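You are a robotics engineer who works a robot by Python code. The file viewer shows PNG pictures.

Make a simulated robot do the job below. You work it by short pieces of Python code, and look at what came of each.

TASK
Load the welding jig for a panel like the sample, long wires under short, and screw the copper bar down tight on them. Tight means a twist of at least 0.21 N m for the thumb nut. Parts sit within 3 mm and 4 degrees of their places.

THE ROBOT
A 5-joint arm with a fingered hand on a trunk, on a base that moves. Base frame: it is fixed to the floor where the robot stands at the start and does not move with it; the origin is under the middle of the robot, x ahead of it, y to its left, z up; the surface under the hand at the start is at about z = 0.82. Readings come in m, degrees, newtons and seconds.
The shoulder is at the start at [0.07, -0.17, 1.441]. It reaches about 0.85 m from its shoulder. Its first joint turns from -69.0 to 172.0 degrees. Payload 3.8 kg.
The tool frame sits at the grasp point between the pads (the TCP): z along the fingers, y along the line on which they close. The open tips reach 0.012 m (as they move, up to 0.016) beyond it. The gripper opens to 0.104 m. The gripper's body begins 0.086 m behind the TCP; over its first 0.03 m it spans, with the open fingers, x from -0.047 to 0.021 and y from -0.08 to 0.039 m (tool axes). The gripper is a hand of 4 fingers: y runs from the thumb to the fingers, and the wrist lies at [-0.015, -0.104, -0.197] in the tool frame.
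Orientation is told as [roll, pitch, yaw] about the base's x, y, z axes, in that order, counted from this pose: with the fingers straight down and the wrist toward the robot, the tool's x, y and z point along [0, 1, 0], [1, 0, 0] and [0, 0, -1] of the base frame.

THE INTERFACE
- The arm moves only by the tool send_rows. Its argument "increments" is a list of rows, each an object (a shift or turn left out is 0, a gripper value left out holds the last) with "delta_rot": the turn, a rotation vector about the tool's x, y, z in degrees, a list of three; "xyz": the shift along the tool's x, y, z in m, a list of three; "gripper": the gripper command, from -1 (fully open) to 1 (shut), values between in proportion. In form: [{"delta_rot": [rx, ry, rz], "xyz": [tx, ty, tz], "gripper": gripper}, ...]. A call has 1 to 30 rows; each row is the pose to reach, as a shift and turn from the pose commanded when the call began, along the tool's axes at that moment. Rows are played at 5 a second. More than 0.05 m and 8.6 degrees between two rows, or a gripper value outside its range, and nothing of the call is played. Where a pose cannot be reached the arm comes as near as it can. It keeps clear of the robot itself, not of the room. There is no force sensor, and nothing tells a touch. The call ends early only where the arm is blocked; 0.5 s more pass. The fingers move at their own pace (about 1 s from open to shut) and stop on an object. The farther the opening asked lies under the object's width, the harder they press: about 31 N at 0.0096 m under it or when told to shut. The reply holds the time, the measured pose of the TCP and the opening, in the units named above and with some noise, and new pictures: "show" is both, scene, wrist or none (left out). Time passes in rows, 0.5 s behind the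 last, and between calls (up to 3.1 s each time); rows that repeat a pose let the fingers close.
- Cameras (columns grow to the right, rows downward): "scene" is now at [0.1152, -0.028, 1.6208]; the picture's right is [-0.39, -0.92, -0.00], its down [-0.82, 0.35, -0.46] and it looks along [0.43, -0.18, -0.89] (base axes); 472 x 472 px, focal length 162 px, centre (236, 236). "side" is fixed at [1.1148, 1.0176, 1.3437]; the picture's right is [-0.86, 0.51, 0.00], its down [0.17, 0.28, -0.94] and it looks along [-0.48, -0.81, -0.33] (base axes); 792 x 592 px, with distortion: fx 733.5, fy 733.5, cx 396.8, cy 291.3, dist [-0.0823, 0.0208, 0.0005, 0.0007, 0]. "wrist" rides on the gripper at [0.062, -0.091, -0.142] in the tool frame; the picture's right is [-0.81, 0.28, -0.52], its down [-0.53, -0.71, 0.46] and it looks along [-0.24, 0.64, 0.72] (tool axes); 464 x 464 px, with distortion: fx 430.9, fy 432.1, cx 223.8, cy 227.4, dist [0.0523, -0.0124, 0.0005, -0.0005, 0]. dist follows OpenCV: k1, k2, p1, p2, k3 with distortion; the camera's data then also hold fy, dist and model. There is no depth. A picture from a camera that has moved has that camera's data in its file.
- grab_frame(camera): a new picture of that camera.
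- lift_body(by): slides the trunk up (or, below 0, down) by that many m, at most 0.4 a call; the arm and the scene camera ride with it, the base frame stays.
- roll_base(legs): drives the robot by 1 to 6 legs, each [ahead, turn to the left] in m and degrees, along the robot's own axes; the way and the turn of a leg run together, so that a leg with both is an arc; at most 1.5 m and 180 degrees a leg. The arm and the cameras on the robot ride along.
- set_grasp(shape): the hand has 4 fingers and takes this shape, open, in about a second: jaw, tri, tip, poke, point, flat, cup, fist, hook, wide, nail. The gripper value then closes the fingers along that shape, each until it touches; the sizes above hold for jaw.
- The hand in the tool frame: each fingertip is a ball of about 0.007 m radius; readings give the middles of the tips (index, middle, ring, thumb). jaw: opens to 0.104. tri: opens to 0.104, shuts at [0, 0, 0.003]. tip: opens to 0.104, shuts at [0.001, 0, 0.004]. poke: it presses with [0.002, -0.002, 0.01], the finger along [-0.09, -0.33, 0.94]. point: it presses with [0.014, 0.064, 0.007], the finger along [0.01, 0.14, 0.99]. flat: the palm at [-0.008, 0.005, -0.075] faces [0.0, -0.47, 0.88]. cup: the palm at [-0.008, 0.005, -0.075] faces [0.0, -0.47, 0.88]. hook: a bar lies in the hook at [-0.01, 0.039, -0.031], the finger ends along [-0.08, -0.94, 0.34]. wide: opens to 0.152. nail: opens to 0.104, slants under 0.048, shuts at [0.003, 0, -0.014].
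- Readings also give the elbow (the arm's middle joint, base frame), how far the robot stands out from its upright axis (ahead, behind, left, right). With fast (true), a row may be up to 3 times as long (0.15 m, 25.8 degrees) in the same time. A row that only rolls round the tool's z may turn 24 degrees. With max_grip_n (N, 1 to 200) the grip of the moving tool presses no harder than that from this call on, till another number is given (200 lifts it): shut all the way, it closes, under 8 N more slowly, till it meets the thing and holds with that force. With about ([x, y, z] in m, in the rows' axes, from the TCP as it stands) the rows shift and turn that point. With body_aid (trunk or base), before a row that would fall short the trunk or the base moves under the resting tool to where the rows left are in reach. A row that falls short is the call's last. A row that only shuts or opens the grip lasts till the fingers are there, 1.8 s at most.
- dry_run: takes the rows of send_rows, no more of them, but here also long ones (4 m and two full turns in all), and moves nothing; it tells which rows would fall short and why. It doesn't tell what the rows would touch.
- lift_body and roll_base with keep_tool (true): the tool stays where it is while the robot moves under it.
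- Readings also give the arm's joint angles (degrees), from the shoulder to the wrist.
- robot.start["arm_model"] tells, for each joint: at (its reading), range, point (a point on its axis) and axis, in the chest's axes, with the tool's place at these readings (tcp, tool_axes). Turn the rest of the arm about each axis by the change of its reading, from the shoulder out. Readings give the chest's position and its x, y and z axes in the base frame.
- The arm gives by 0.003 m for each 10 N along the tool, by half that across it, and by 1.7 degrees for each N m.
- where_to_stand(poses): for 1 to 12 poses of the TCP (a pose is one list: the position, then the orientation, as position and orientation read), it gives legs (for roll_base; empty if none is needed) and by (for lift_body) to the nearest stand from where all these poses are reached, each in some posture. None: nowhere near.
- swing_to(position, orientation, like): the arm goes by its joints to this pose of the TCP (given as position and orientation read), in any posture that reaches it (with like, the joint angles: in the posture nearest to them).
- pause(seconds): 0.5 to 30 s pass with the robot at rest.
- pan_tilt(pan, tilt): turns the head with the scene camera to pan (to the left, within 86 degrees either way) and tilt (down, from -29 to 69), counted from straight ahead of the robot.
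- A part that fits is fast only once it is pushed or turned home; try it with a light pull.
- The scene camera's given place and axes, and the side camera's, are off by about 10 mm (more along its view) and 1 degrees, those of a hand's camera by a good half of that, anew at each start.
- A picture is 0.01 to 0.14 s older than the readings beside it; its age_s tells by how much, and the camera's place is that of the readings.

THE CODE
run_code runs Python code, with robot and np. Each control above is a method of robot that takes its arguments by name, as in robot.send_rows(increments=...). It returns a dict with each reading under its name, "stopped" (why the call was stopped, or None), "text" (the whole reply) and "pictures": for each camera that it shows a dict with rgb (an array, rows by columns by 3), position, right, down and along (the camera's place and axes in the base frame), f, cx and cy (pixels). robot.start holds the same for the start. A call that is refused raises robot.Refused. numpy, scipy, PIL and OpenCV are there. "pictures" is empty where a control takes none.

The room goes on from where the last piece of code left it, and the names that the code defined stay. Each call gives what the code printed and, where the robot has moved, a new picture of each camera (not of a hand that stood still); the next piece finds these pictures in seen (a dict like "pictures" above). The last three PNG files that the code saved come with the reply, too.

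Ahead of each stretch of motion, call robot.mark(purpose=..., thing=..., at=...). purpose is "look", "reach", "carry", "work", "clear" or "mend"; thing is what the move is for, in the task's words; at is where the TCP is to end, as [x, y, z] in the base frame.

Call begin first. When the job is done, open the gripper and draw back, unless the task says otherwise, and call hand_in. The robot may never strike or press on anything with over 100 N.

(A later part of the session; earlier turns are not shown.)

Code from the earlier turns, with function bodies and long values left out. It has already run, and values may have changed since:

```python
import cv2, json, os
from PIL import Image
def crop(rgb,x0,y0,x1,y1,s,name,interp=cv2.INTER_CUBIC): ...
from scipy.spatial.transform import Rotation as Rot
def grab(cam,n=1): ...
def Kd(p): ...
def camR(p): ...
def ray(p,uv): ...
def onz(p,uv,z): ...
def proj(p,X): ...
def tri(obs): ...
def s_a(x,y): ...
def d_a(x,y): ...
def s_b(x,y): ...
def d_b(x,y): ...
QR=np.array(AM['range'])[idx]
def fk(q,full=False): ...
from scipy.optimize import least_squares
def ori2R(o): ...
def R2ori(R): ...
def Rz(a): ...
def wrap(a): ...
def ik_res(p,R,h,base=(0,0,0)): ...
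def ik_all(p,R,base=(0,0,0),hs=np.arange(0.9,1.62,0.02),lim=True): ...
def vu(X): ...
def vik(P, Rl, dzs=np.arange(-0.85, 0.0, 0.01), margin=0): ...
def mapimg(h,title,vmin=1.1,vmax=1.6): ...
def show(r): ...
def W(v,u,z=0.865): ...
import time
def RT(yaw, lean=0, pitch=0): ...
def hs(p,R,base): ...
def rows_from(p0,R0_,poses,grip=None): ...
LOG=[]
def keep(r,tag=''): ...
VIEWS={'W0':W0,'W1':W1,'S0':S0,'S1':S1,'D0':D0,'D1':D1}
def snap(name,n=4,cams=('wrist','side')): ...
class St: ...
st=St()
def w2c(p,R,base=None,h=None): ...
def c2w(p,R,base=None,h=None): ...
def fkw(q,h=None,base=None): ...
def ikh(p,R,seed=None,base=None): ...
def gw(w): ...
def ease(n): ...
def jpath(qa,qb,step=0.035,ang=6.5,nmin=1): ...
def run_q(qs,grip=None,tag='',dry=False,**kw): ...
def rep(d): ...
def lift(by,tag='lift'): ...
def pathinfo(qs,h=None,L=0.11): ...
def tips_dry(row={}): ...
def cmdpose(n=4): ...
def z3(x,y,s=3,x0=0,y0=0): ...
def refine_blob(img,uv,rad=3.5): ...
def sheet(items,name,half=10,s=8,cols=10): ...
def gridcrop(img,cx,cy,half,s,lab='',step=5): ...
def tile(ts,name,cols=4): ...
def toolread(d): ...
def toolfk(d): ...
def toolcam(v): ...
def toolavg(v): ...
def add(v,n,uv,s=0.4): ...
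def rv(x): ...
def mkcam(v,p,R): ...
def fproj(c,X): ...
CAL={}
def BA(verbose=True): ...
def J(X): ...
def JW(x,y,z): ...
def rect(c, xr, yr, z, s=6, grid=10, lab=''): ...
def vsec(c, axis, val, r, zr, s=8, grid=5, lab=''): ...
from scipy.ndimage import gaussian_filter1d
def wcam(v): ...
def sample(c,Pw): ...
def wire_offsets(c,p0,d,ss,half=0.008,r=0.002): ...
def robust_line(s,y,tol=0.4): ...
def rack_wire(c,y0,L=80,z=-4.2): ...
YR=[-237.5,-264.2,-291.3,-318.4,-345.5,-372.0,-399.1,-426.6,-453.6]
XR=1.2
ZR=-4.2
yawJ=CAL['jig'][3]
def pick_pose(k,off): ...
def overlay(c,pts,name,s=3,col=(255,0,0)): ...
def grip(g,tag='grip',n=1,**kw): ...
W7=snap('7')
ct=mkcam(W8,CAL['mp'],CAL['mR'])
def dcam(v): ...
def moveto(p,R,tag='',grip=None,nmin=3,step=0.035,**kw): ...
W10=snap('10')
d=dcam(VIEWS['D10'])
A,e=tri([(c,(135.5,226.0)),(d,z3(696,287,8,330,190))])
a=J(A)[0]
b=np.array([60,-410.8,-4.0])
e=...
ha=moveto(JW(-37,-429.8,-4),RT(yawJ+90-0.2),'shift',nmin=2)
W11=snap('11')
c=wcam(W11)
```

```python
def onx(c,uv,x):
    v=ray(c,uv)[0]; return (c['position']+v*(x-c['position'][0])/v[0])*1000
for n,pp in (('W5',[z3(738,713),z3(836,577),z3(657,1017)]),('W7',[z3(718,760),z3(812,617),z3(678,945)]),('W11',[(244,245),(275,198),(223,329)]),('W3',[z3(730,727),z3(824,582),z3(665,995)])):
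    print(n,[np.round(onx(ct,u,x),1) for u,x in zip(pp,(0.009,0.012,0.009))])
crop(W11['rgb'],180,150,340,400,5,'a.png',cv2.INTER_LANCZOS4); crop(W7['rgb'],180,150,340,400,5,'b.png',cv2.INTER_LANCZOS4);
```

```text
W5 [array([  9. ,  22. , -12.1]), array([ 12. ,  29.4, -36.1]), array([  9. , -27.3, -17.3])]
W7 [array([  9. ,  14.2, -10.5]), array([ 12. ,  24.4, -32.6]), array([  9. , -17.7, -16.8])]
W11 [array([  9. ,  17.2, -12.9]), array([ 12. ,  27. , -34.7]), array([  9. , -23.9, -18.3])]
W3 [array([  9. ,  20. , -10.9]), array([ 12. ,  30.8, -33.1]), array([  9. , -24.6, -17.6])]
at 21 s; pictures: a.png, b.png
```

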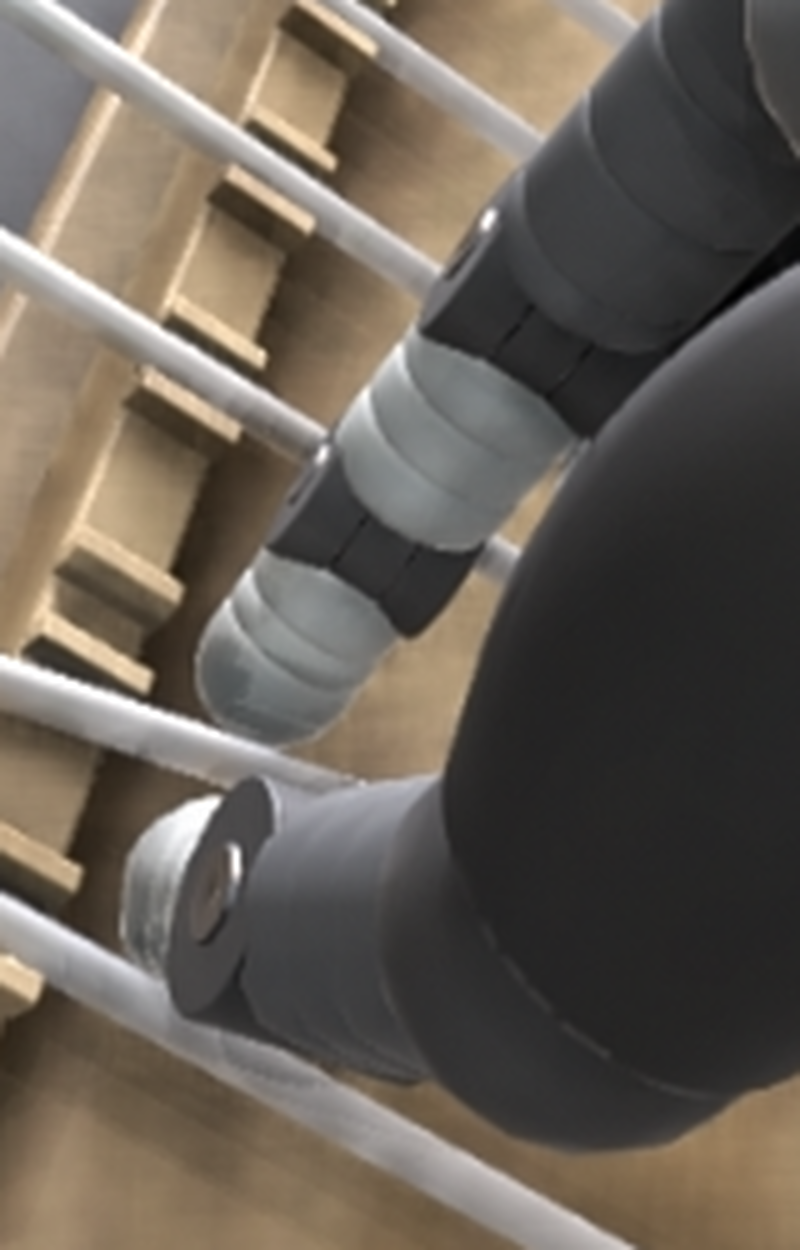

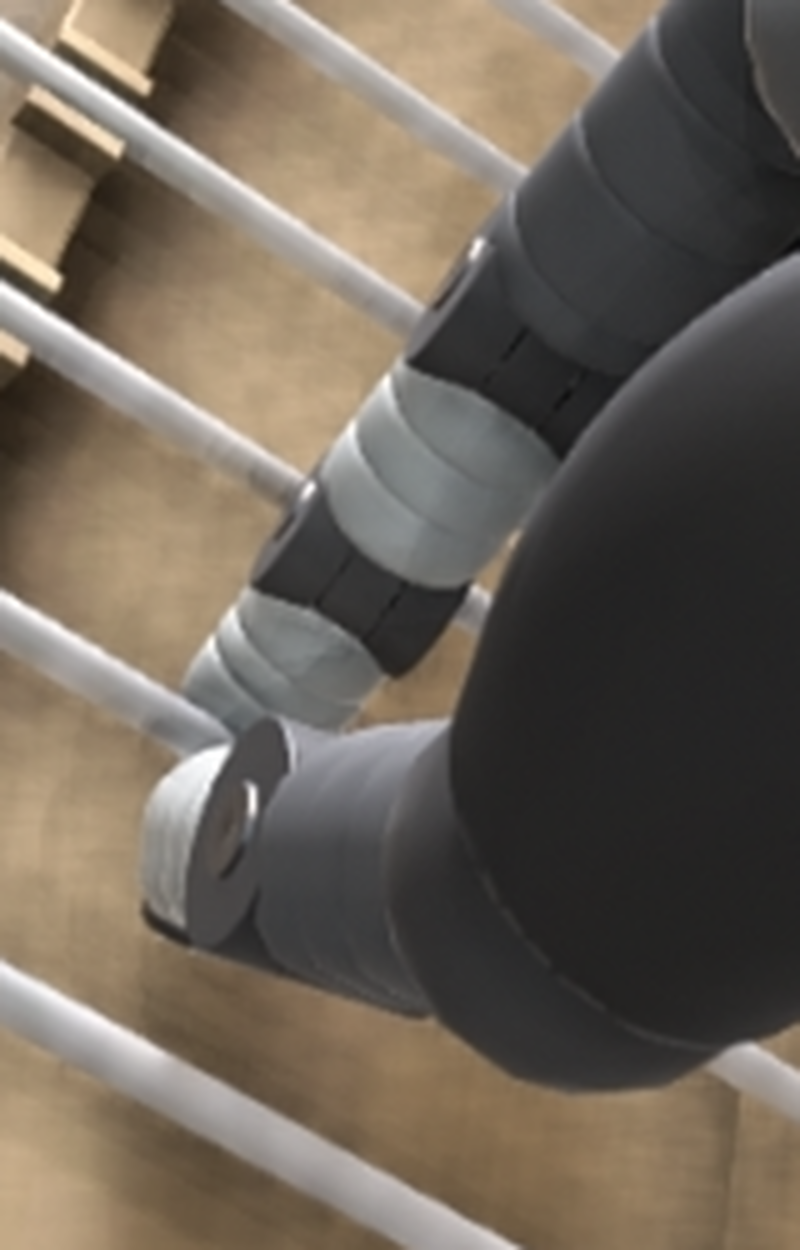

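```python
robot.mark(purpose='clear',thing='long wire',at=JW(-37,-430,30).tolist())
r=lift(0.035,'up')
robot.mark(purpose='reach',thing='long wire',at=JW(XR,YR[4],-1).tolist())
r=robot.set_grasp(shape='tri'); keep(r,'tri'); print(r['fingertips'])
p,R=pick_pose(5,2); ha=moveto(p,R,'over5',grip=gw(0.015)); print(ha,st.h,LOG[-1]['fingertips'])
W12=snap('12'); c=wcam(W12); print(J(toolavg(W12)[0]),rack_wire(c,YR[4]))
overlay(c,[JW(x,y,ZR) for y in YR for x in np.arange(-105.8,110,10.7)],'a.png')
```

```text
up | t 21.8 stopped None pos [0.1882, -0.5572, 0.8816] ori [0.3, 0.1, 68.3] w 0.0078 q [-59.3, 47.9, 0.0, 53.2, 0.0, 45.3, 39.6] base [-0.2537, -0.2623, 58.1] chest [-0.2557, -0.2639, 1.4684]
     meas-cmd mm [ 0.6 -0.7 -1.5] deg [0.02 0.32 0.02] dq [-0.32  0.23  0.19  0.1   0.29] dh -0.0011 travel [-0.921, 0.019]
tri | t 22.6 stopped None pos [0.188, -0.5571, 0.882] ori [0.3, 0.1, 68.3] w 0.0959 q [-59.3, 47.9, 0.0, 53.1, 0.0, 45.3, 39.6] base [-0.2537, -0.2623, 58.1] chest [-0.2558, -0.2637, 1.4678]
[[0.008, 0.0551, 0.0035], [-0.0098, 0.055, 0.0042], [-0.0245, -0.0073, -0.0547], [-0.0003, -0.0581, 0.0023]]
over5 | t 24.1 stopped None pos [0.2545, -0.4909, 0.8979] ori [0.3, 0.2, 68.3] w 0.027 q [-57.9, 56.3, 0.0, 61.4, 0.0, 36.1, 48.1] base [-0.2537, -0.2623, 58.1] chest [-0.2554, -0.2636, 1.4677]
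     meas-cmd mm [ 2.3  0.4 -0.7] deg [-0.07  0.35  0.02] dq [-0.34  0.44  0.08  0.1   0.52] dh -0.0018 travel [-0.921, 0.019]
1.42167252896093 1.4695010865691742 [[0.009, 0.0175, 0.004], [-0.0088, 0.017, 0.0042], [-0.0245, -0.0073, -0.0547], [-0.0005, -0.025, 0.003]]
[[   0.5803 -345.2328   46.8541]] (np.float64(-344.9125825422384), np.float64(-0.49104299576963406), np.int64(23), np.float64(-80.04693843031288), np.float64(72.01494117445753), np.float64(0.0036000000000000003))
at 24 s; pictures: scene, wrist, side, a.png
```

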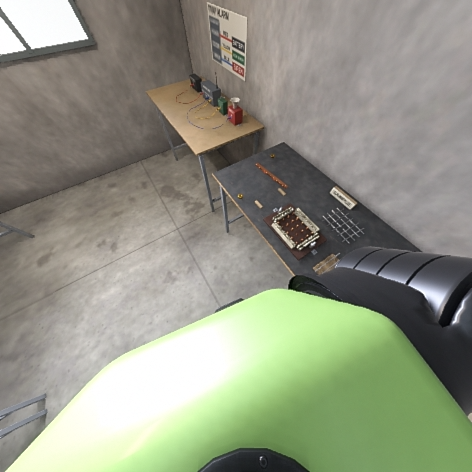

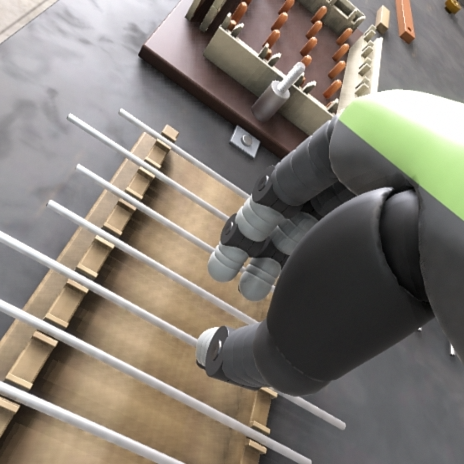

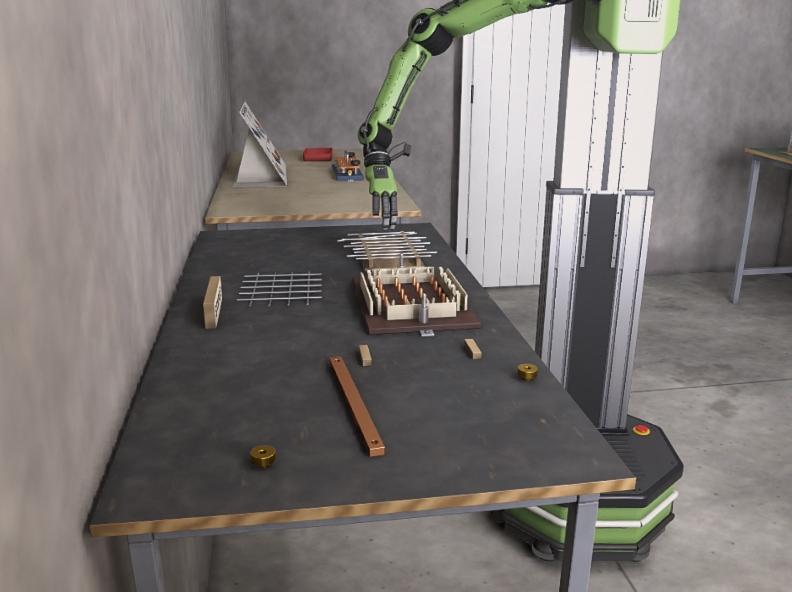

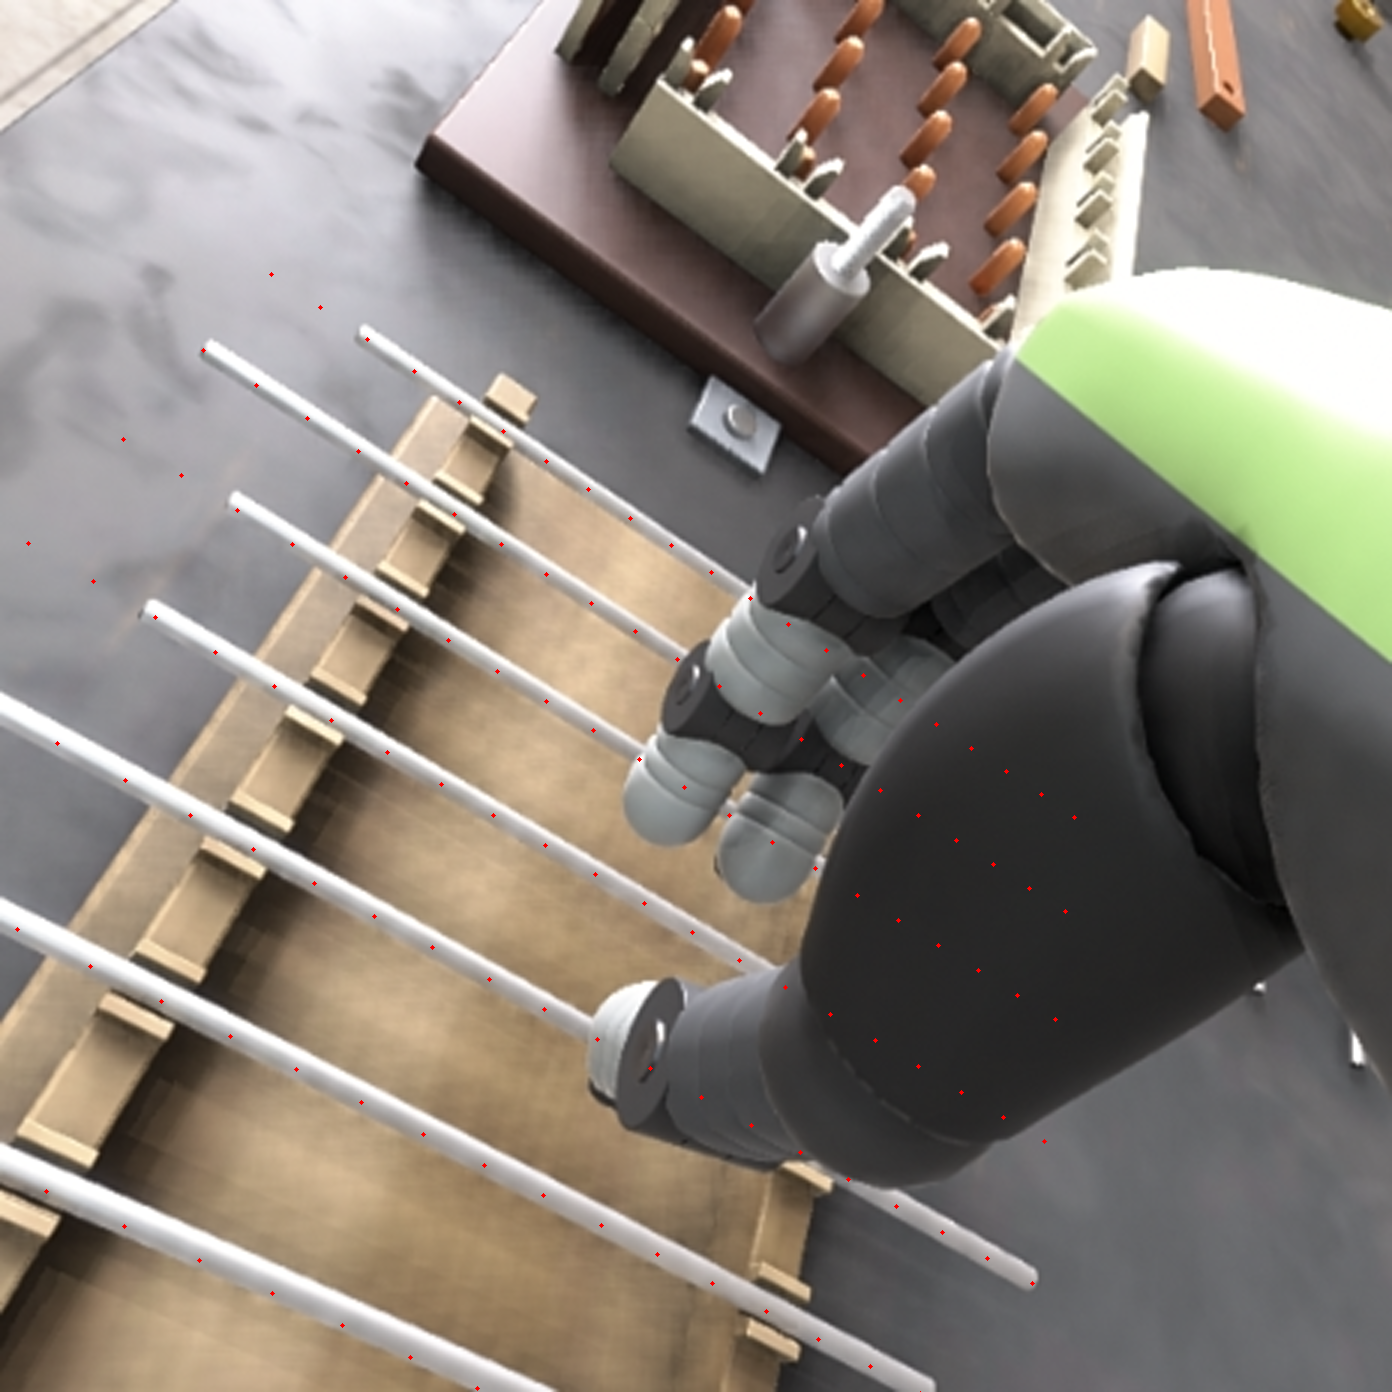

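```python
p_,R_,tp=cmdpose(2); print(J(p_),R2ori(R_)); print(tp); print(J(fkw(st.q)[0]))
W13=snap('13'); crop(W13['rgb'],150,150,350,400,4,'a.png');
```

```text
[[   0.1626 -345.9648   45.515 ]] [ 0.1465  0.0037 68.3278]
[[ 0.009   0.015   0.004 ]
 [-0.0077  0.0163  0.004 ]
 [-0.0253 -0.0068 -0.055 ]
 [ 0.0002 -0.018   0.003 ]]
[[  -0.8    -345.5      47.1286]]
at 24 s; pictures: scene, wrist, side, a.png
```

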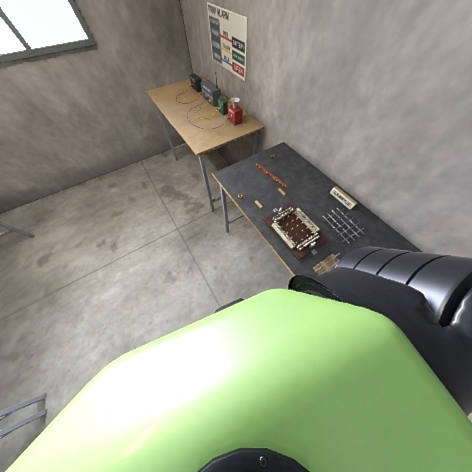

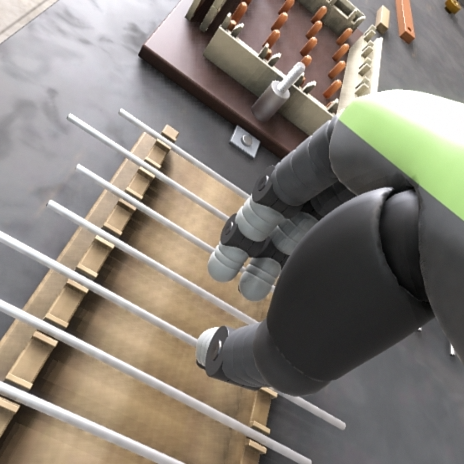

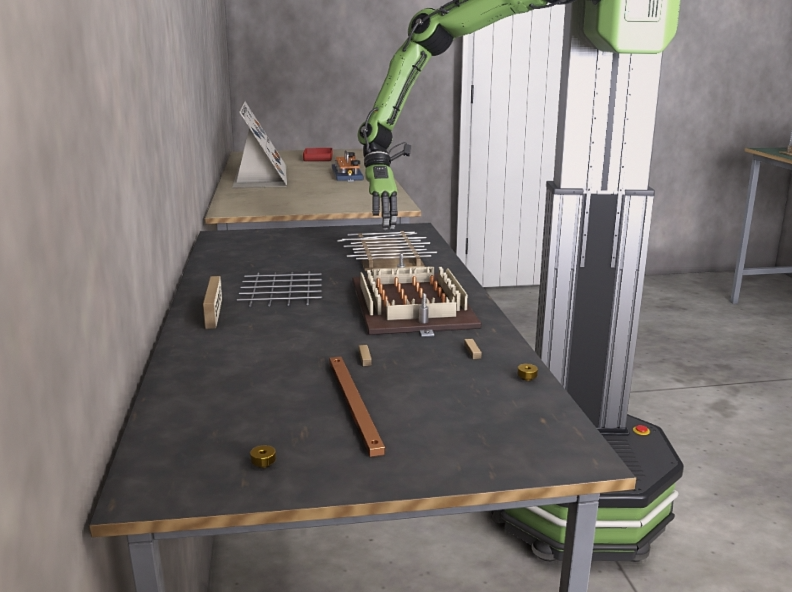

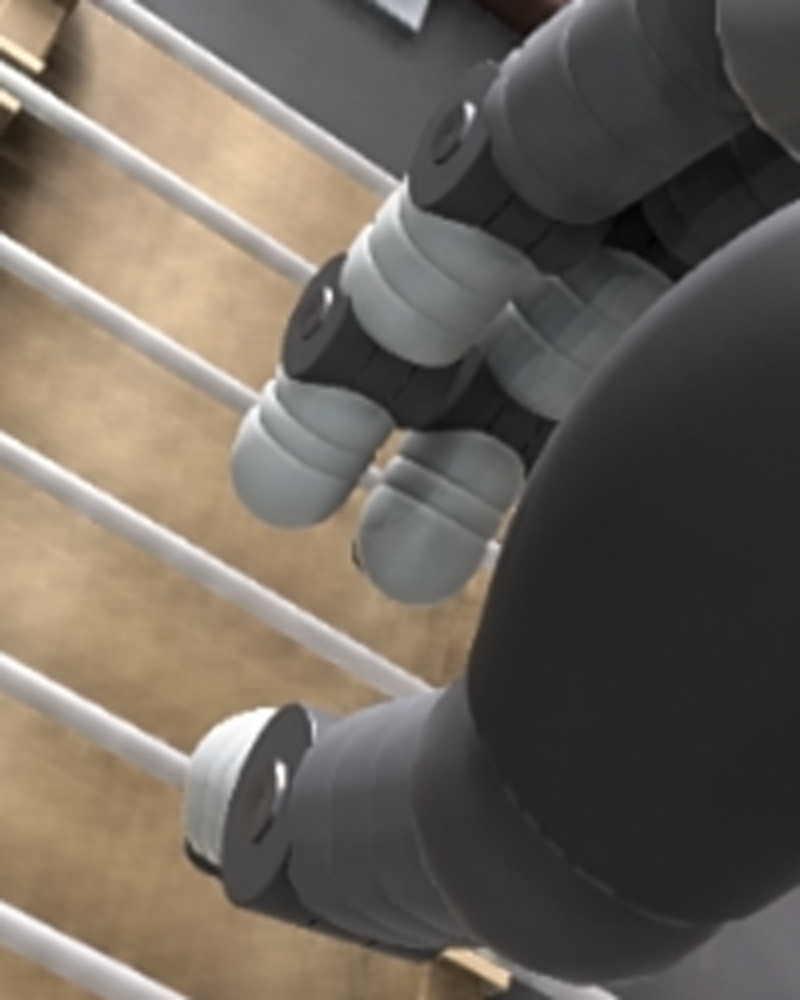

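```python
r=lift((-0.9-46.9)*1e-3,'down5'); print(r['fingertips']); W14=snap('14'); print(J(toolavg(W14)[0]),rack_wire(wcam(W14),YR[4]))
r=grip(1,'pinch',max_grip_n=5); print(r['fingertips'])
W15=snap('15'); c=wcam(W15); print(J(toolavg(W15)[0]),rack_wire(c,YR[4]))
overlay(c,[JW(x,y,ZR) for y in YR for x in np.arange(-105.8,110,10.7)],'a.png')
```

```text
down5 | t 25.6 stopped None pos [0.2527, -0.4933, 0.8501] ori [0.1, 0.0, 68.2] w 0.0159 q [-57.6, 56.0, 0.0, 61.2, 0.0, 36.2, 47.8] base [-0.2537, -0.2623, 58.1] chest [-0.2544, -0.2655, 1.4217]
     meas-cmd mm [ 0.5 -2.  -0.7] deg [ 0.04  0.09 -0.08] dq [-0.04  0.14 -0.12  0.2   0.22] dh -0.0 travel [-0.873, 0.067]
[[0.0091, 0.0148, 0.0038], [-0.0091, 0.0141, 0.0042], [-0.0245, -0.0073, -0.0547], [0.0004, -0.0152, 0.0032]]
[[   0.6618 -346.5875   -1.2554]] (np.float64(-346.6560882704604), np.float64(-0.04487956606866627), np.int64(25), np.float64(-79.9397466238688), np.float64(79.49187653750342), np.float64(0.0041))
pinch | t 26.8 stopped None pos [0.253, -0.492, 0.8505] ori [0.1, 0.0, 68.2] w 0.0013 q [-57.6, 56.1, 0.0, 61.3, 0.0, 36.1, 47.9] base [-0.2537, -0.2623, 58.1] chest [-0.2541, -0.2653, 1.4217]
     meas-cmd mm [ 0.8 -0.7 -0.3] deg [ 0.04  0.09 -0.08] dq [-0.04  0.24 -0.02  0.1   0.32] dh -0.0 travel [-0.873, 0.067]
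     tips [0.0086, 0.0077, 0.0046] [0.0001, -0.007, 0.003]
[[0.0086, 0.0077, 0.0046], [-0.0089, 0.0082, 0.0038], [-0.0249, -0.0071, -0.0571], [0.0001, -0.007, 0.003]]
[[   0.7351 -345.3429   -0.2752]] (np.float64(-345.6356097387911), np.float64(-0.08704523369210135), np.int64(24), np.float64(-76.00256294776463), np.float64(79.97371784440493), np.float64(0.0041))
at 27 s; pictures: scene, wrist, side, a.png
```

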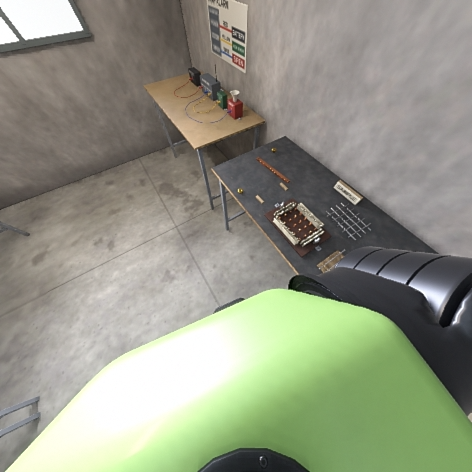

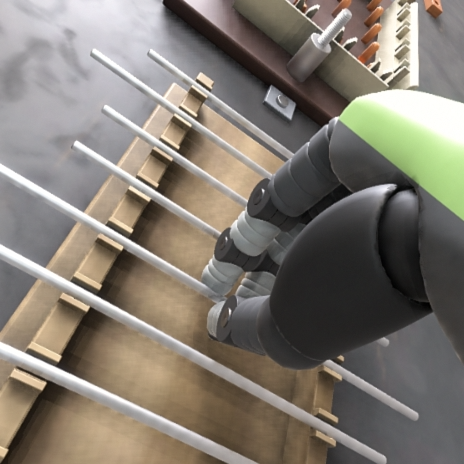

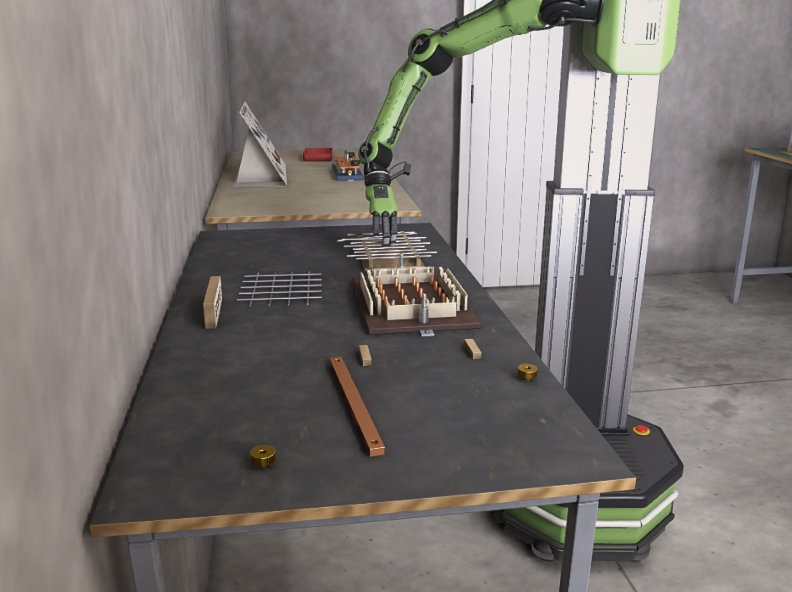

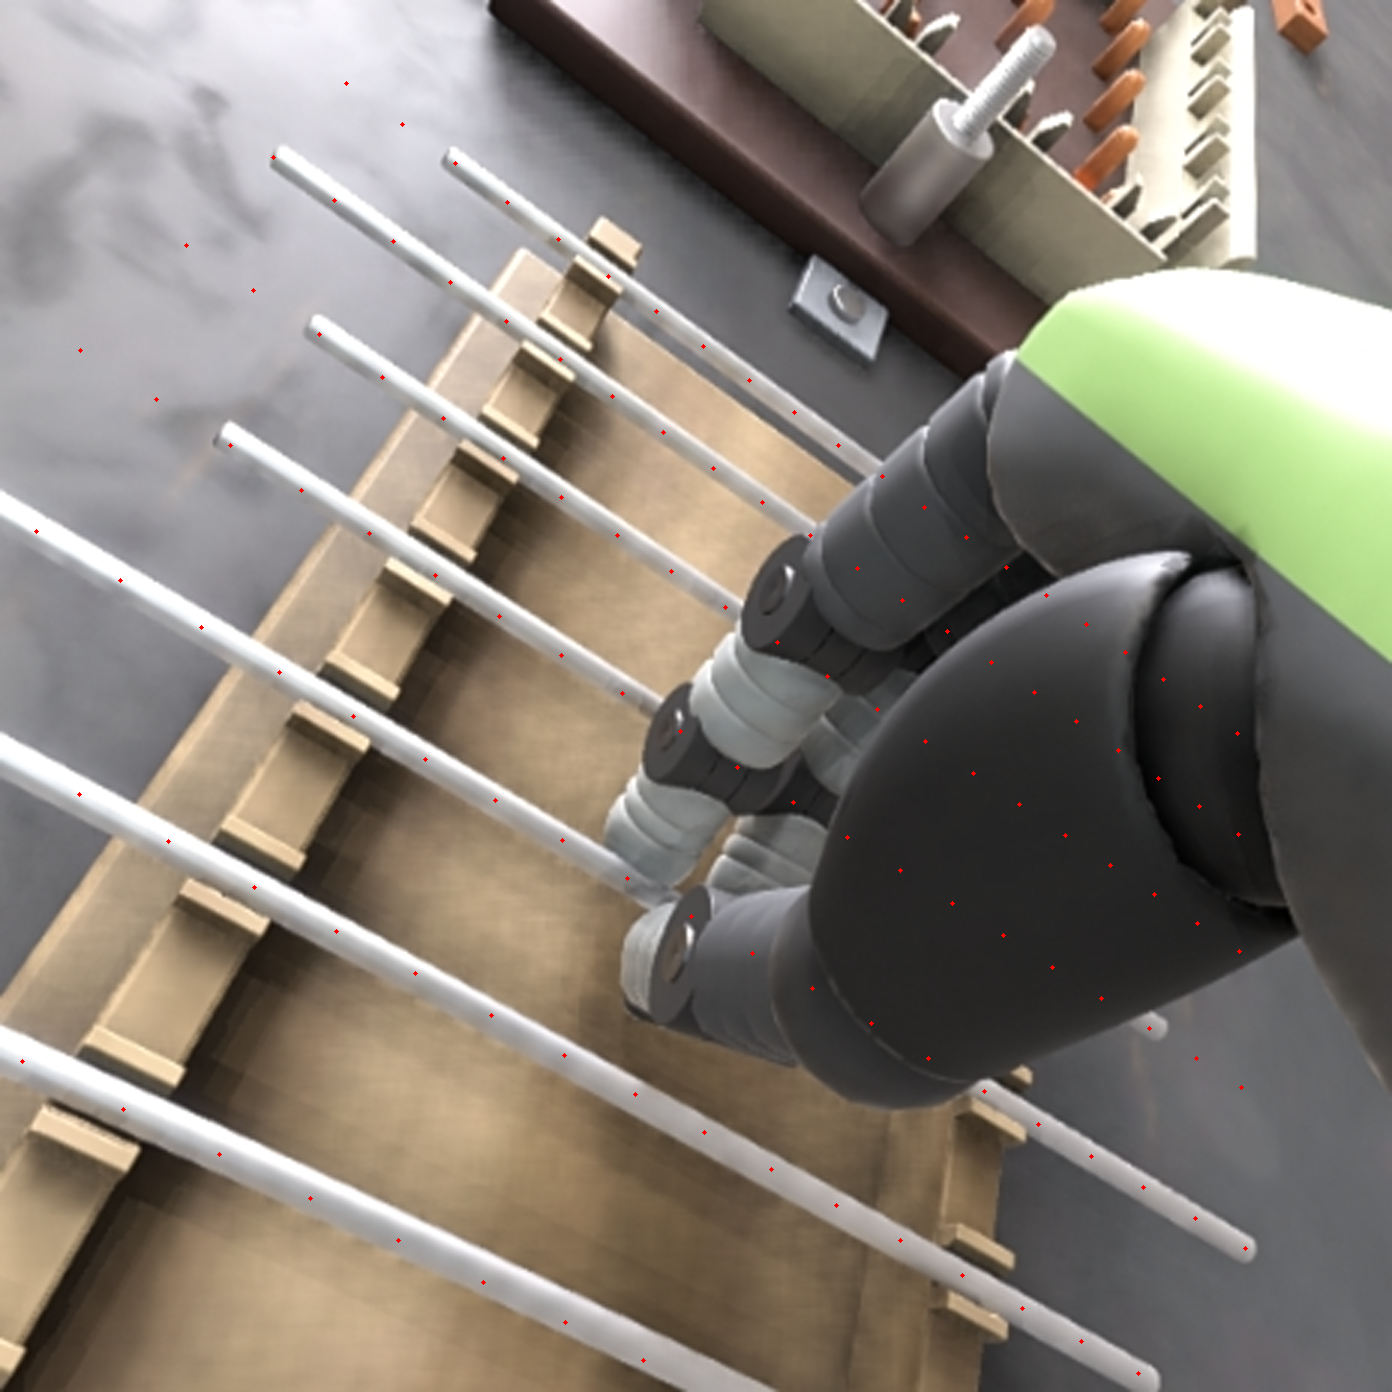

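```python
def inhand(v,xs=None,z0=0.0035):
    ctv=mkcam(v,CAL['mp'],CAL['mR']); xs=np.r_[np.arange(20,91,3),np.arange(-104,-66,3)]*1e-3 if xs is None else xs
    o=[k for k in wire_offsets(ctv,np.array([0,0,z0]),np.array([1.,0,0]),xs,half=0.011) if k[2]>1.5]
    s=np.array([k[0] for k in o])*1e3; y=np.array([k[1] for k in o])*1e3
    co,m=robust_line(s,y,0.3); return dict(off=round(co[1],2),deg=round(np.degrees(co[0]),2),n=int(m.sum()),rng=(s[m].min(),s[m].max()),w=np.median([k[3] for k,mm in zip(o,m) if mm]))
print('before',inhand(W15))
robot.mark(purpose='carry',thing='long wire',at=JW(19,0,9).tolist())
r=lift(0.010,'lift5a'); print(r['fingertips']); W16=snap('16'); print(inhand(W16))
r=robot.pause(seconds=2); keep(r); print(r['fingertips']); W17=snap('17'); print(inhand(W17))
overlay(mkcam(W17,CAL['mp'],CAL['mR']),[[x*1e-3,0,0.0035] for x in np.arange(-107,108,10.7)],'a.png')
crop(VIEWS['D17']['rgb'],330,190,460,270,8,'b.png',cv2.INTER_LANCZOS4);
```

```text
before {'off': np.float64(0.41), 'deg': np.float64(0.28), 'n': 28, 'rng': (np.float64(-104.00000000000001), np.float64(80.0)), 'w': np.float64(0.00405)}
lift5a | t 27.6 stopped None pos [0.2538, -0.4929, 0.8617] ori [0.1, 0.0, 68.2] w 0.0022 q [-57.6, 55.9, 0.0, 61.2, 0.0, 36.1, 47.8] base [-0.2537, -0.2624, 58.1] chest [-0.2556, -0.2637, 1.4313]
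     meas-cmd mm [ 1.6 -1.6  0.9] deg [ 0.04  0.09 -0.08] dq [-0.04  0.04 -0.12  0.1   0.22] dh -0.0004 travel [-0.883, 0.057]
[[0.0085, 0.0056, 0.0038], [-0.0089, 0.0082, 0.0038], [-0.0249, -0.0059, -0.0626], [0.0, -0.0085, 0.0024]]
{'off': np.float64(1.61), 'deg': np.float64(2.07), 'n': 37, 'rng': (np.float64(-104.00000000000001), np.float64(89.0)), 'w': np.float64(0.004200000000000001)}
 | t 29.6 stopped None pos [0.2548, -0.4923, 0.8603] ori [0.1, 0.0, 68.2] w 0.0022 q [-57.6, 56.0, 0.0, 61.2, 0.0, 36.1, 47.8] base [-0.2537, -0.2623, 58.1] chest [-0.2557, -0.2638, 1.4312]
[[0.0089, 0.0073, 0.0045], [-0.0089, 0.0082, 0.0038], [-0.0252, -0.0059, -0.0643], [0.0, -0.0085, 0.0024]]
{'off': np.float64(1.55), 'deg': np.float64(1.67), 'n': 32, 'rng': (np.float64(-104.00000000000001), np.float64(77.0)), 'w': np.float64(0.0041)}
at 30 s; pictures: scene, wrist, side, a.png, b.png
```

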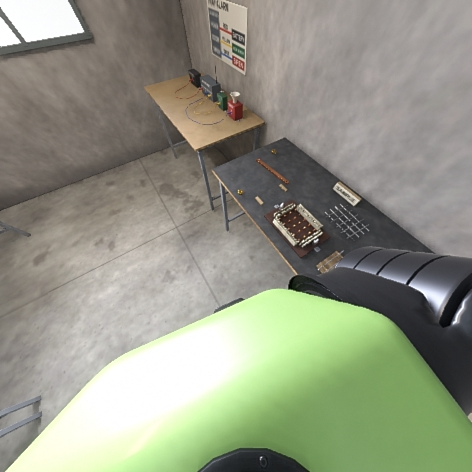

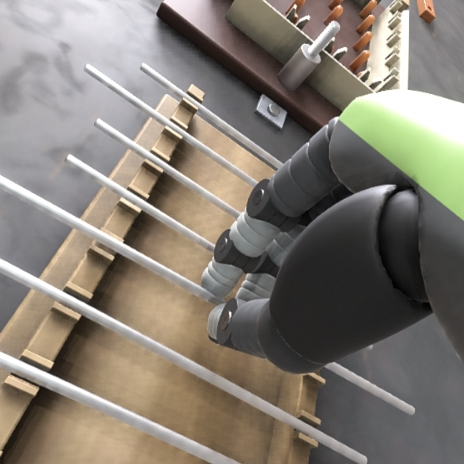

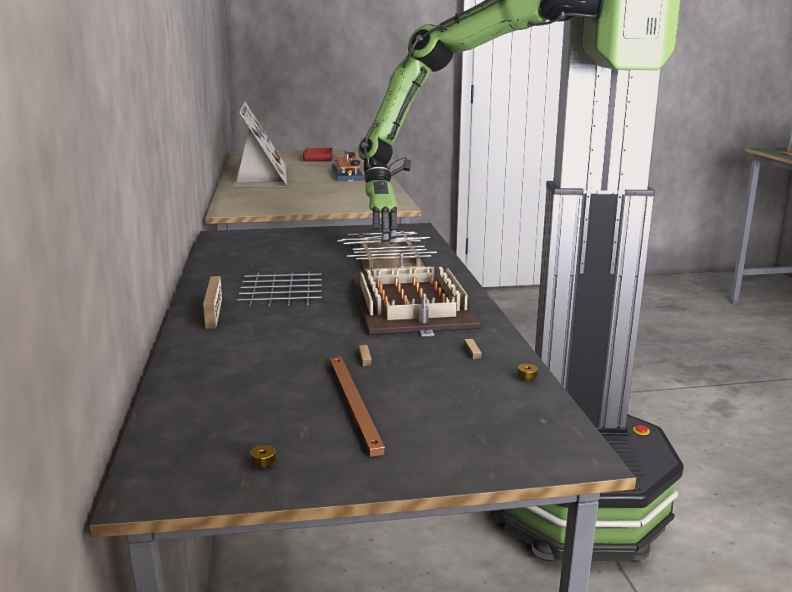

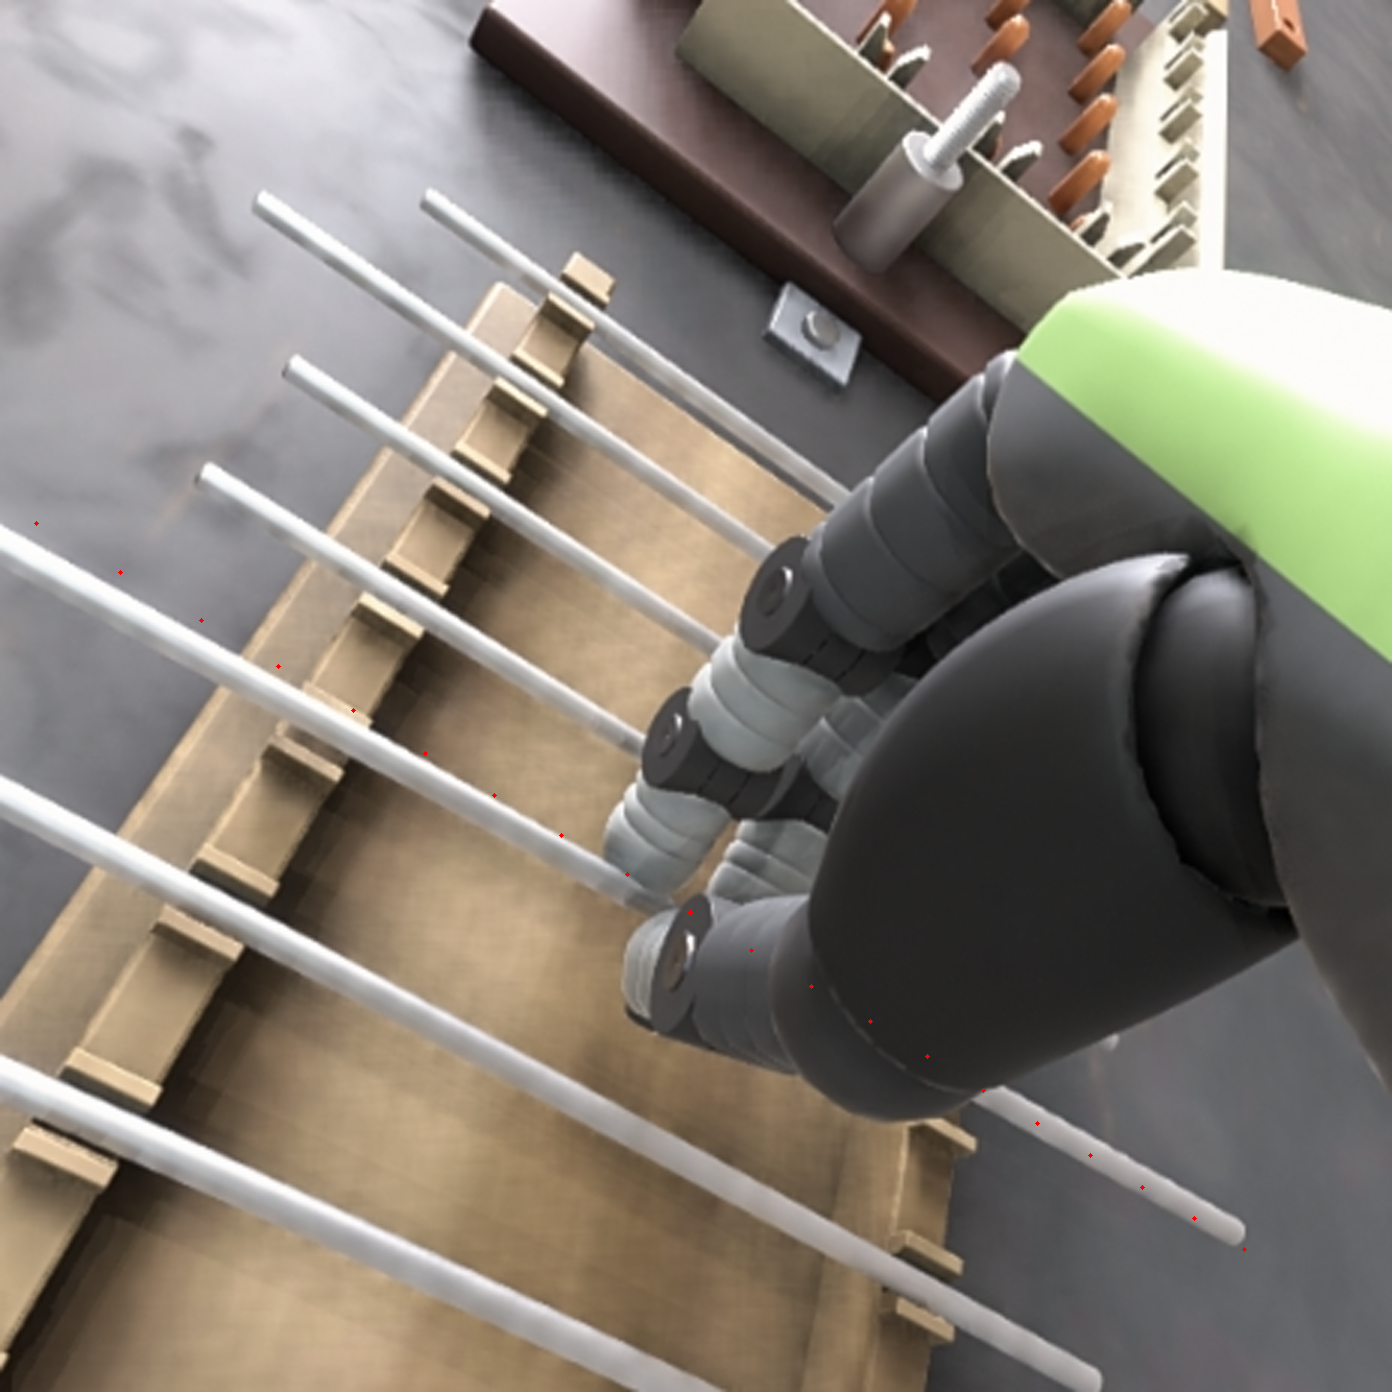

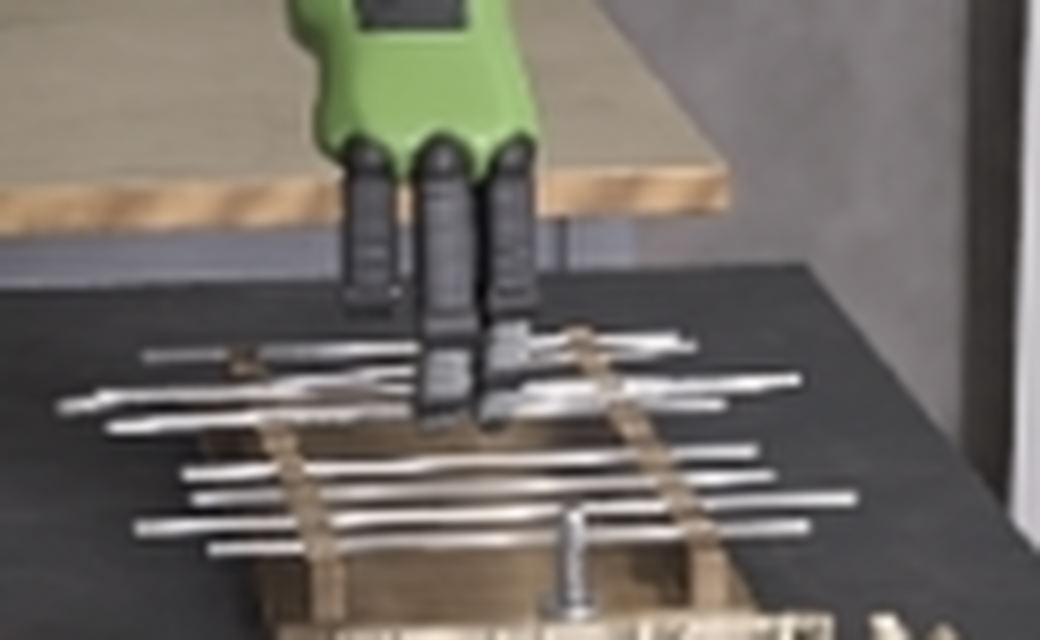

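```python
def wire_plane(v,L,z0=0.0035,xc=0.0,init=(0,0)):
    """line of the held wire in the wrist picture (tool frame): two points on rays, and the ray through its far end"""
    ctv=mkcam(v,CAL['mp'],CAL['mR']); xe=xc-L/2
    xs=np.r_[np.arange(22,min(91,(xc+L/2)*1e3-4),3),np.arange(xe*1e3+4,-66,3)]*1e-3
    o=[k for k in wire_offsets(ctv,np.array([0,0,z0]),np.array([1.,0,0]),xs,half=0.011) if k[2]>1.5]
    s=np.array([k[0] for k in o])*1e3; y=np.array([k[1] for k in o])*1e3
    co,m=robust_line(s,y,0.3); v0=np.array([0,0,z0])-ctv['position']; n=np.cross([1,0,0],v0); n/=np.linalg.norm(n)
    P=lambda x: np.array([x,0,z0])+n*(co[1]*1e-3+co[0]*x)
    out={'P':P,'n':int(m.sum()),'co':co,'cam':ctv}
    for key,x0,sg in(('far',xe,-1),('near',xc+L/2,1)):
        xx=np.arange(x0-0.009,x0+0.009,0.0001); Pw=np.array([[P(x)+n*a for x in xx] for a in(-.0006,0,.0006)])
        im=sample(ctv,Pw)
        if np.isnan(im).any(): continue
        g=(im[...,2]*1.5-0.5*im[...,0]).mean(0); dg=gaussian_filter1d(g,4,order=1)*(-sg); k=dg.argmax(); out[key]=P(xx[k]); out[key+'_s']=dg[k]
    return out
def at_x(cam,Pt,x): v=Pt-cam['position']; return cam['position']+v*(x-cam['position'][0])/v[0]
def at_z(cam,Pt,z): v=Pt-cam['position']; return cam['position']+v*(z-cam['position'][2])/v[2]
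w15=wire_plane(W15,0.214); w17=wire_plane(W17,0.214)
e15=at_z(w15['cam'],w15['far'],0.0037); print(e15*1e3,at_z(w15['cam'],w15['P'](0),0.0037)*1e3,w15['far_s'])
e17=at_x(w17['cam'],w17['far'],e15[0]); g17=at_z(w17['cam'],w17['P'](0),0.0035); print(e17*1e3,g17*1e3,w17['far_s'])
# path planning: joint path with clearance
from scipy.optimize import minimize
def plan_carry(qa,qb,zmin,h=None,L=0.11,K=3,tiltw=1.0):
    h=st.h if h is None else h; ts=np.linspace(0,1,25)
    def path(x,ts): return qa+(qb-qa)*ts[:,None]+sum(np.sin(np.pi*(k+1)*ts)[:,None]*x[5*k:5*k+5] for k in range(K))
    za,zb=fkw(qa,h)[0][2],fkw(qb,h)[0][2]; pa,pb=fkw(qa,h)[0],fkw(qb,h)[0]
    def f(x):
        Q=path(x,ts); r=[]
        for t,q in zip(ts,Q):
            p,R=fkw(q,h); zl=p[2]-L*abs(R[2,0]); lim=min(zmin,za-0.002+t*0.25,zb-0.002+(1-t)*0.25)
            r+=[max(0,lim-zl)*3000,R[2,0]*30*tiltw,R[2,1]*10*tiltw]; r+=list(np.clip(QR[:,0]+4-q,0,None)*3)+list(np.clip(q-QR[:,1]+4,0,None)*3)
            r+=list((p[:2]-(pa+(pb-pa)*t)[:2])*30)
        return np.r_[r,x*np.repeat(np.arange(1,K+1),5)*0.12]
    s=least_squares(f,np.zeros(5*K),max_nfev=25)
    return lambda ts: path(s.x,np.asarray(ts))
def sample_path(fn,step=0.035,ang=6.5):
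    # even pace along the path, eased at both ends
    td=np.linspace(0,1,101); P_=[fk(q) for q in fn(td)]
    ds=[max(np.linalg.norm(a[0]-b[0])/step,np.degrees(Rot.from_matrix(a[1].T@b[1]).magnitude())/ang) for a,b in zip(P_[:-1],P_[1:])]
    S=np.r_[0,np.cumsum(ds)]; n=min(30,int(np.ceil(S[-1]*1.29))+1)
    return list(fn(np.interp(ease(n)*S[-1],S,td)))
qb,hb=ikh(JW(19,0,10),RT(yawJ)); t0=time.time(); fn=plan_carry(st.q,qb,0.925,h=1.4855); qs=sample_path(fn); print(time.time()-t0,hb); print(pathinfo(qs,1.4855))
```

```text
[-109.5111    0.263     3.7   ] [ 0.0086 -0.3559  3.7   ] 4.512968
[-109.5111    3.247     5.6569] [ 0.365  -1.8496  3.5   ] 4.8805547
2.494697093963623 1.3761782254991015
[[  0.4217  -0.3493   0.9211   0.9211   0.9211   0.0018  -0.0068  69.8313]
 [  0.4251  -0.3346   0.9282   0.9283   0.9281   0.0589   0.0593  71.443 ]
 [  0.4272  -0.3166   0.9345   0.9348   0.9341   0.1816   0.2792  72.4249]
 [  0.4273  -0.2951   0.9379   0.9384   0.9373   0.2939   0.705   71.5747]
 [  0.4258  -0.2718   0.9373   0.9377   0.9368   0.2305   1.193   67.8643]
 [  0.4242  -0.2535   0.9348   0.9349   0.9348   0.0189   1.4026  63.0081]
 [  0.4229  -0.238    0.9323   0.9319   0.9327  -0.2205   1.3475  57.8046]
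 [  0.4218  -0.224    0.9301   0.9293   0.9309  -0.4269   1.0693  52.3227]
 [  0.421   -0.2107   0.9283   0.9272   0.9294  -0.5584   0.6019  46.6176]
 [  0.4205  -0.1981   0.927    0.9259   0.9281  -0.5885  -0.0132  40.759 ]
 [  0.4203  -0.1857   0.9261   0.9252   0.9271  -0.5099  -0.7271  34.8086]
 [  0.4204  -0.1734   0.9256   0.925    0.9263  -0.3386  -1.4862  28.8308]
 [  0.4209  -0.1609   0.9254   0.9252   0.9256  -0.1177  -2.2368  22.8805]
 [  0.4222  -0.1474   0.9253   0.9254   0.9251   0.0768  -2.9248  17.0297]
 [  0.4246  -0.1322   0.9253   0.9256   0.925    0.1437  -3.4951  11.331 ]
 [  0.4287  -0.1145   0.9262   0.9263   0.9262   0.0202  -3.8635   5.866 ]
 [  0.4335  -0.0953   0.9292   0.9288   0.9295  -0.1805  -3.922    0.686 ]
 [  0.4374  -0.0769   0.9344   0.9339   0.935   -0.2723  -3.6385  -4.1536]
 [  0.4393  -0.0606   0.9413   0.9409   0.9418  -0.2344  -3.0904  -8.5883]
 [  0.4396  -0.0466   0.9489   0.9487   0.9492  -0.1402  -2.3777 -12.567 ]
 [  0.4387  -0.0345   0.9566   0.9565   0.9567  -0.0526  -1.583  -16.058 ]
 [  0.437   -0.0241   0.964    0.964    0.964   -0.0034  -0.7722 -19.0449]
 [  0.4348  -0.0154   0.9708   0.9708   0.9708  -0.       0.     -21.5236]]
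at 30 s; pictures: none, as the robot has not moved
```

```python
def place_pose(cw,dw,c_t,d_t,yaw,lean=0,usepitch=True):
    """tool pose that puts the held wire (centre c_t, direction d_t in the tool frame) at cw, level, along dw"""
    R=RT(yaw,lean); d_t=np.array(d_t,float)/np.linalg.norm(d_t); a=R@d_t
    if a@dw<0: dw=-dw
    if not usepitch: a=a*np.array([1,1,0]); a/=np.linalg.norm(a)
    R=Rot.align_vectors([dw],[a])[0].as_matrix()@R
    return cw-R@np.array(c_t),R
JX,JY=Rz(yawJ)[:,0],Rz(yawJ)[:,1]
c_t=np.array([-0.0005,-0.00115,0.0046]); d_t=np.array([1,-0.040,-0.008])
p,R=place_pose(JW(19,0,7),JY,c_t,d_t,yawJ); print(J(p),R2ori(R))
qb,hb=ikh(p,R,qb); print(qb,hb)
r=lift(1.4855-st.h,'lift5b')
qs=sample_path(plan_carry(st.q,qb,0.925)); print(run_q(qs,dry=True))
r=run_q(qs,tag='carry5'); print(r['fingertips']); W18=snap('18'); print(inhand(W18))
c=wcam(W18)
EL=[JW(x,y,0) for x in(-57,-19,19,57) for y in(-76,-38,0,38,76)]+[JW(0,130.4,34.5),JW(0,-130.4,34.5)]
overlay(c,EL,'a.png'); crop(VIEWS['D18']['rgb'],340,190,490,340,7,'b.png',cv2.INTER_LANCZOS4);
```

```text
[[20.1698  0.4904 11.596 ]] [ -0.458   -0.0092 -23.8142]
[  2.3115  36.6814  83.5542 -80.9821  81.9601] 1.3688803885060963
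lift5b | t 30.9 stopped None pos [0.2534, -0.4913, 0.9141] ori [0.3, 0.2, 68.3] w 0.0022 q [-57.8, 56.2, 0.0, 61.4, 0.0, 36.1, 48.0] base [-0.2537, -0.2623, 58.1] chest [-0.2539, -0.2632, 1.484]
     meas-cmd mm [ 1.2  0.  -0.5] deg [-0.07  0.35  0.02] dq [-0.24  0.34  0.08  0.1   0.42] dh -0.0015 travel [-0.937, 0.003]
every row is in reach
carry5 | t 36.0 stopped None pos [0.4009, -0.1774, 0.9794] ori [-0.6, 0.0, -23.9] w 0.0022 q [2.5, 36.7, 0.0, 83.2, 0.0, -80.9, 81.9] base [-0.2537, -0.2623, 58.1] chest [-0.2559, -0.2633, 1.4853]
     meas-cmd mm [ 2.2 -0.2 -0.3] deg [-0.13  0.07 -0.09] dq [ 0.19  0.02 -0.35  0.08 -0.06] dh -0.0002 travel [-0.937, 0.003]
[[0.0092, 0.0064, 0.0035], [-0.0091, 0.0056, 0.0041], [-0.0252, -0.0059, -0.0643], [0.0, -0.0078, 0.0015]]
{'off': np.float64(1.16), 'deg': np.float64(1.33), 'n': 33, 'rng': (np.float64(-104.00000000000001), np.float64(77.0)), 'w': np.float64(0.0036000000000000003)}
at 36 s; pictures: scene, wrist, side, a.png, b.png
```

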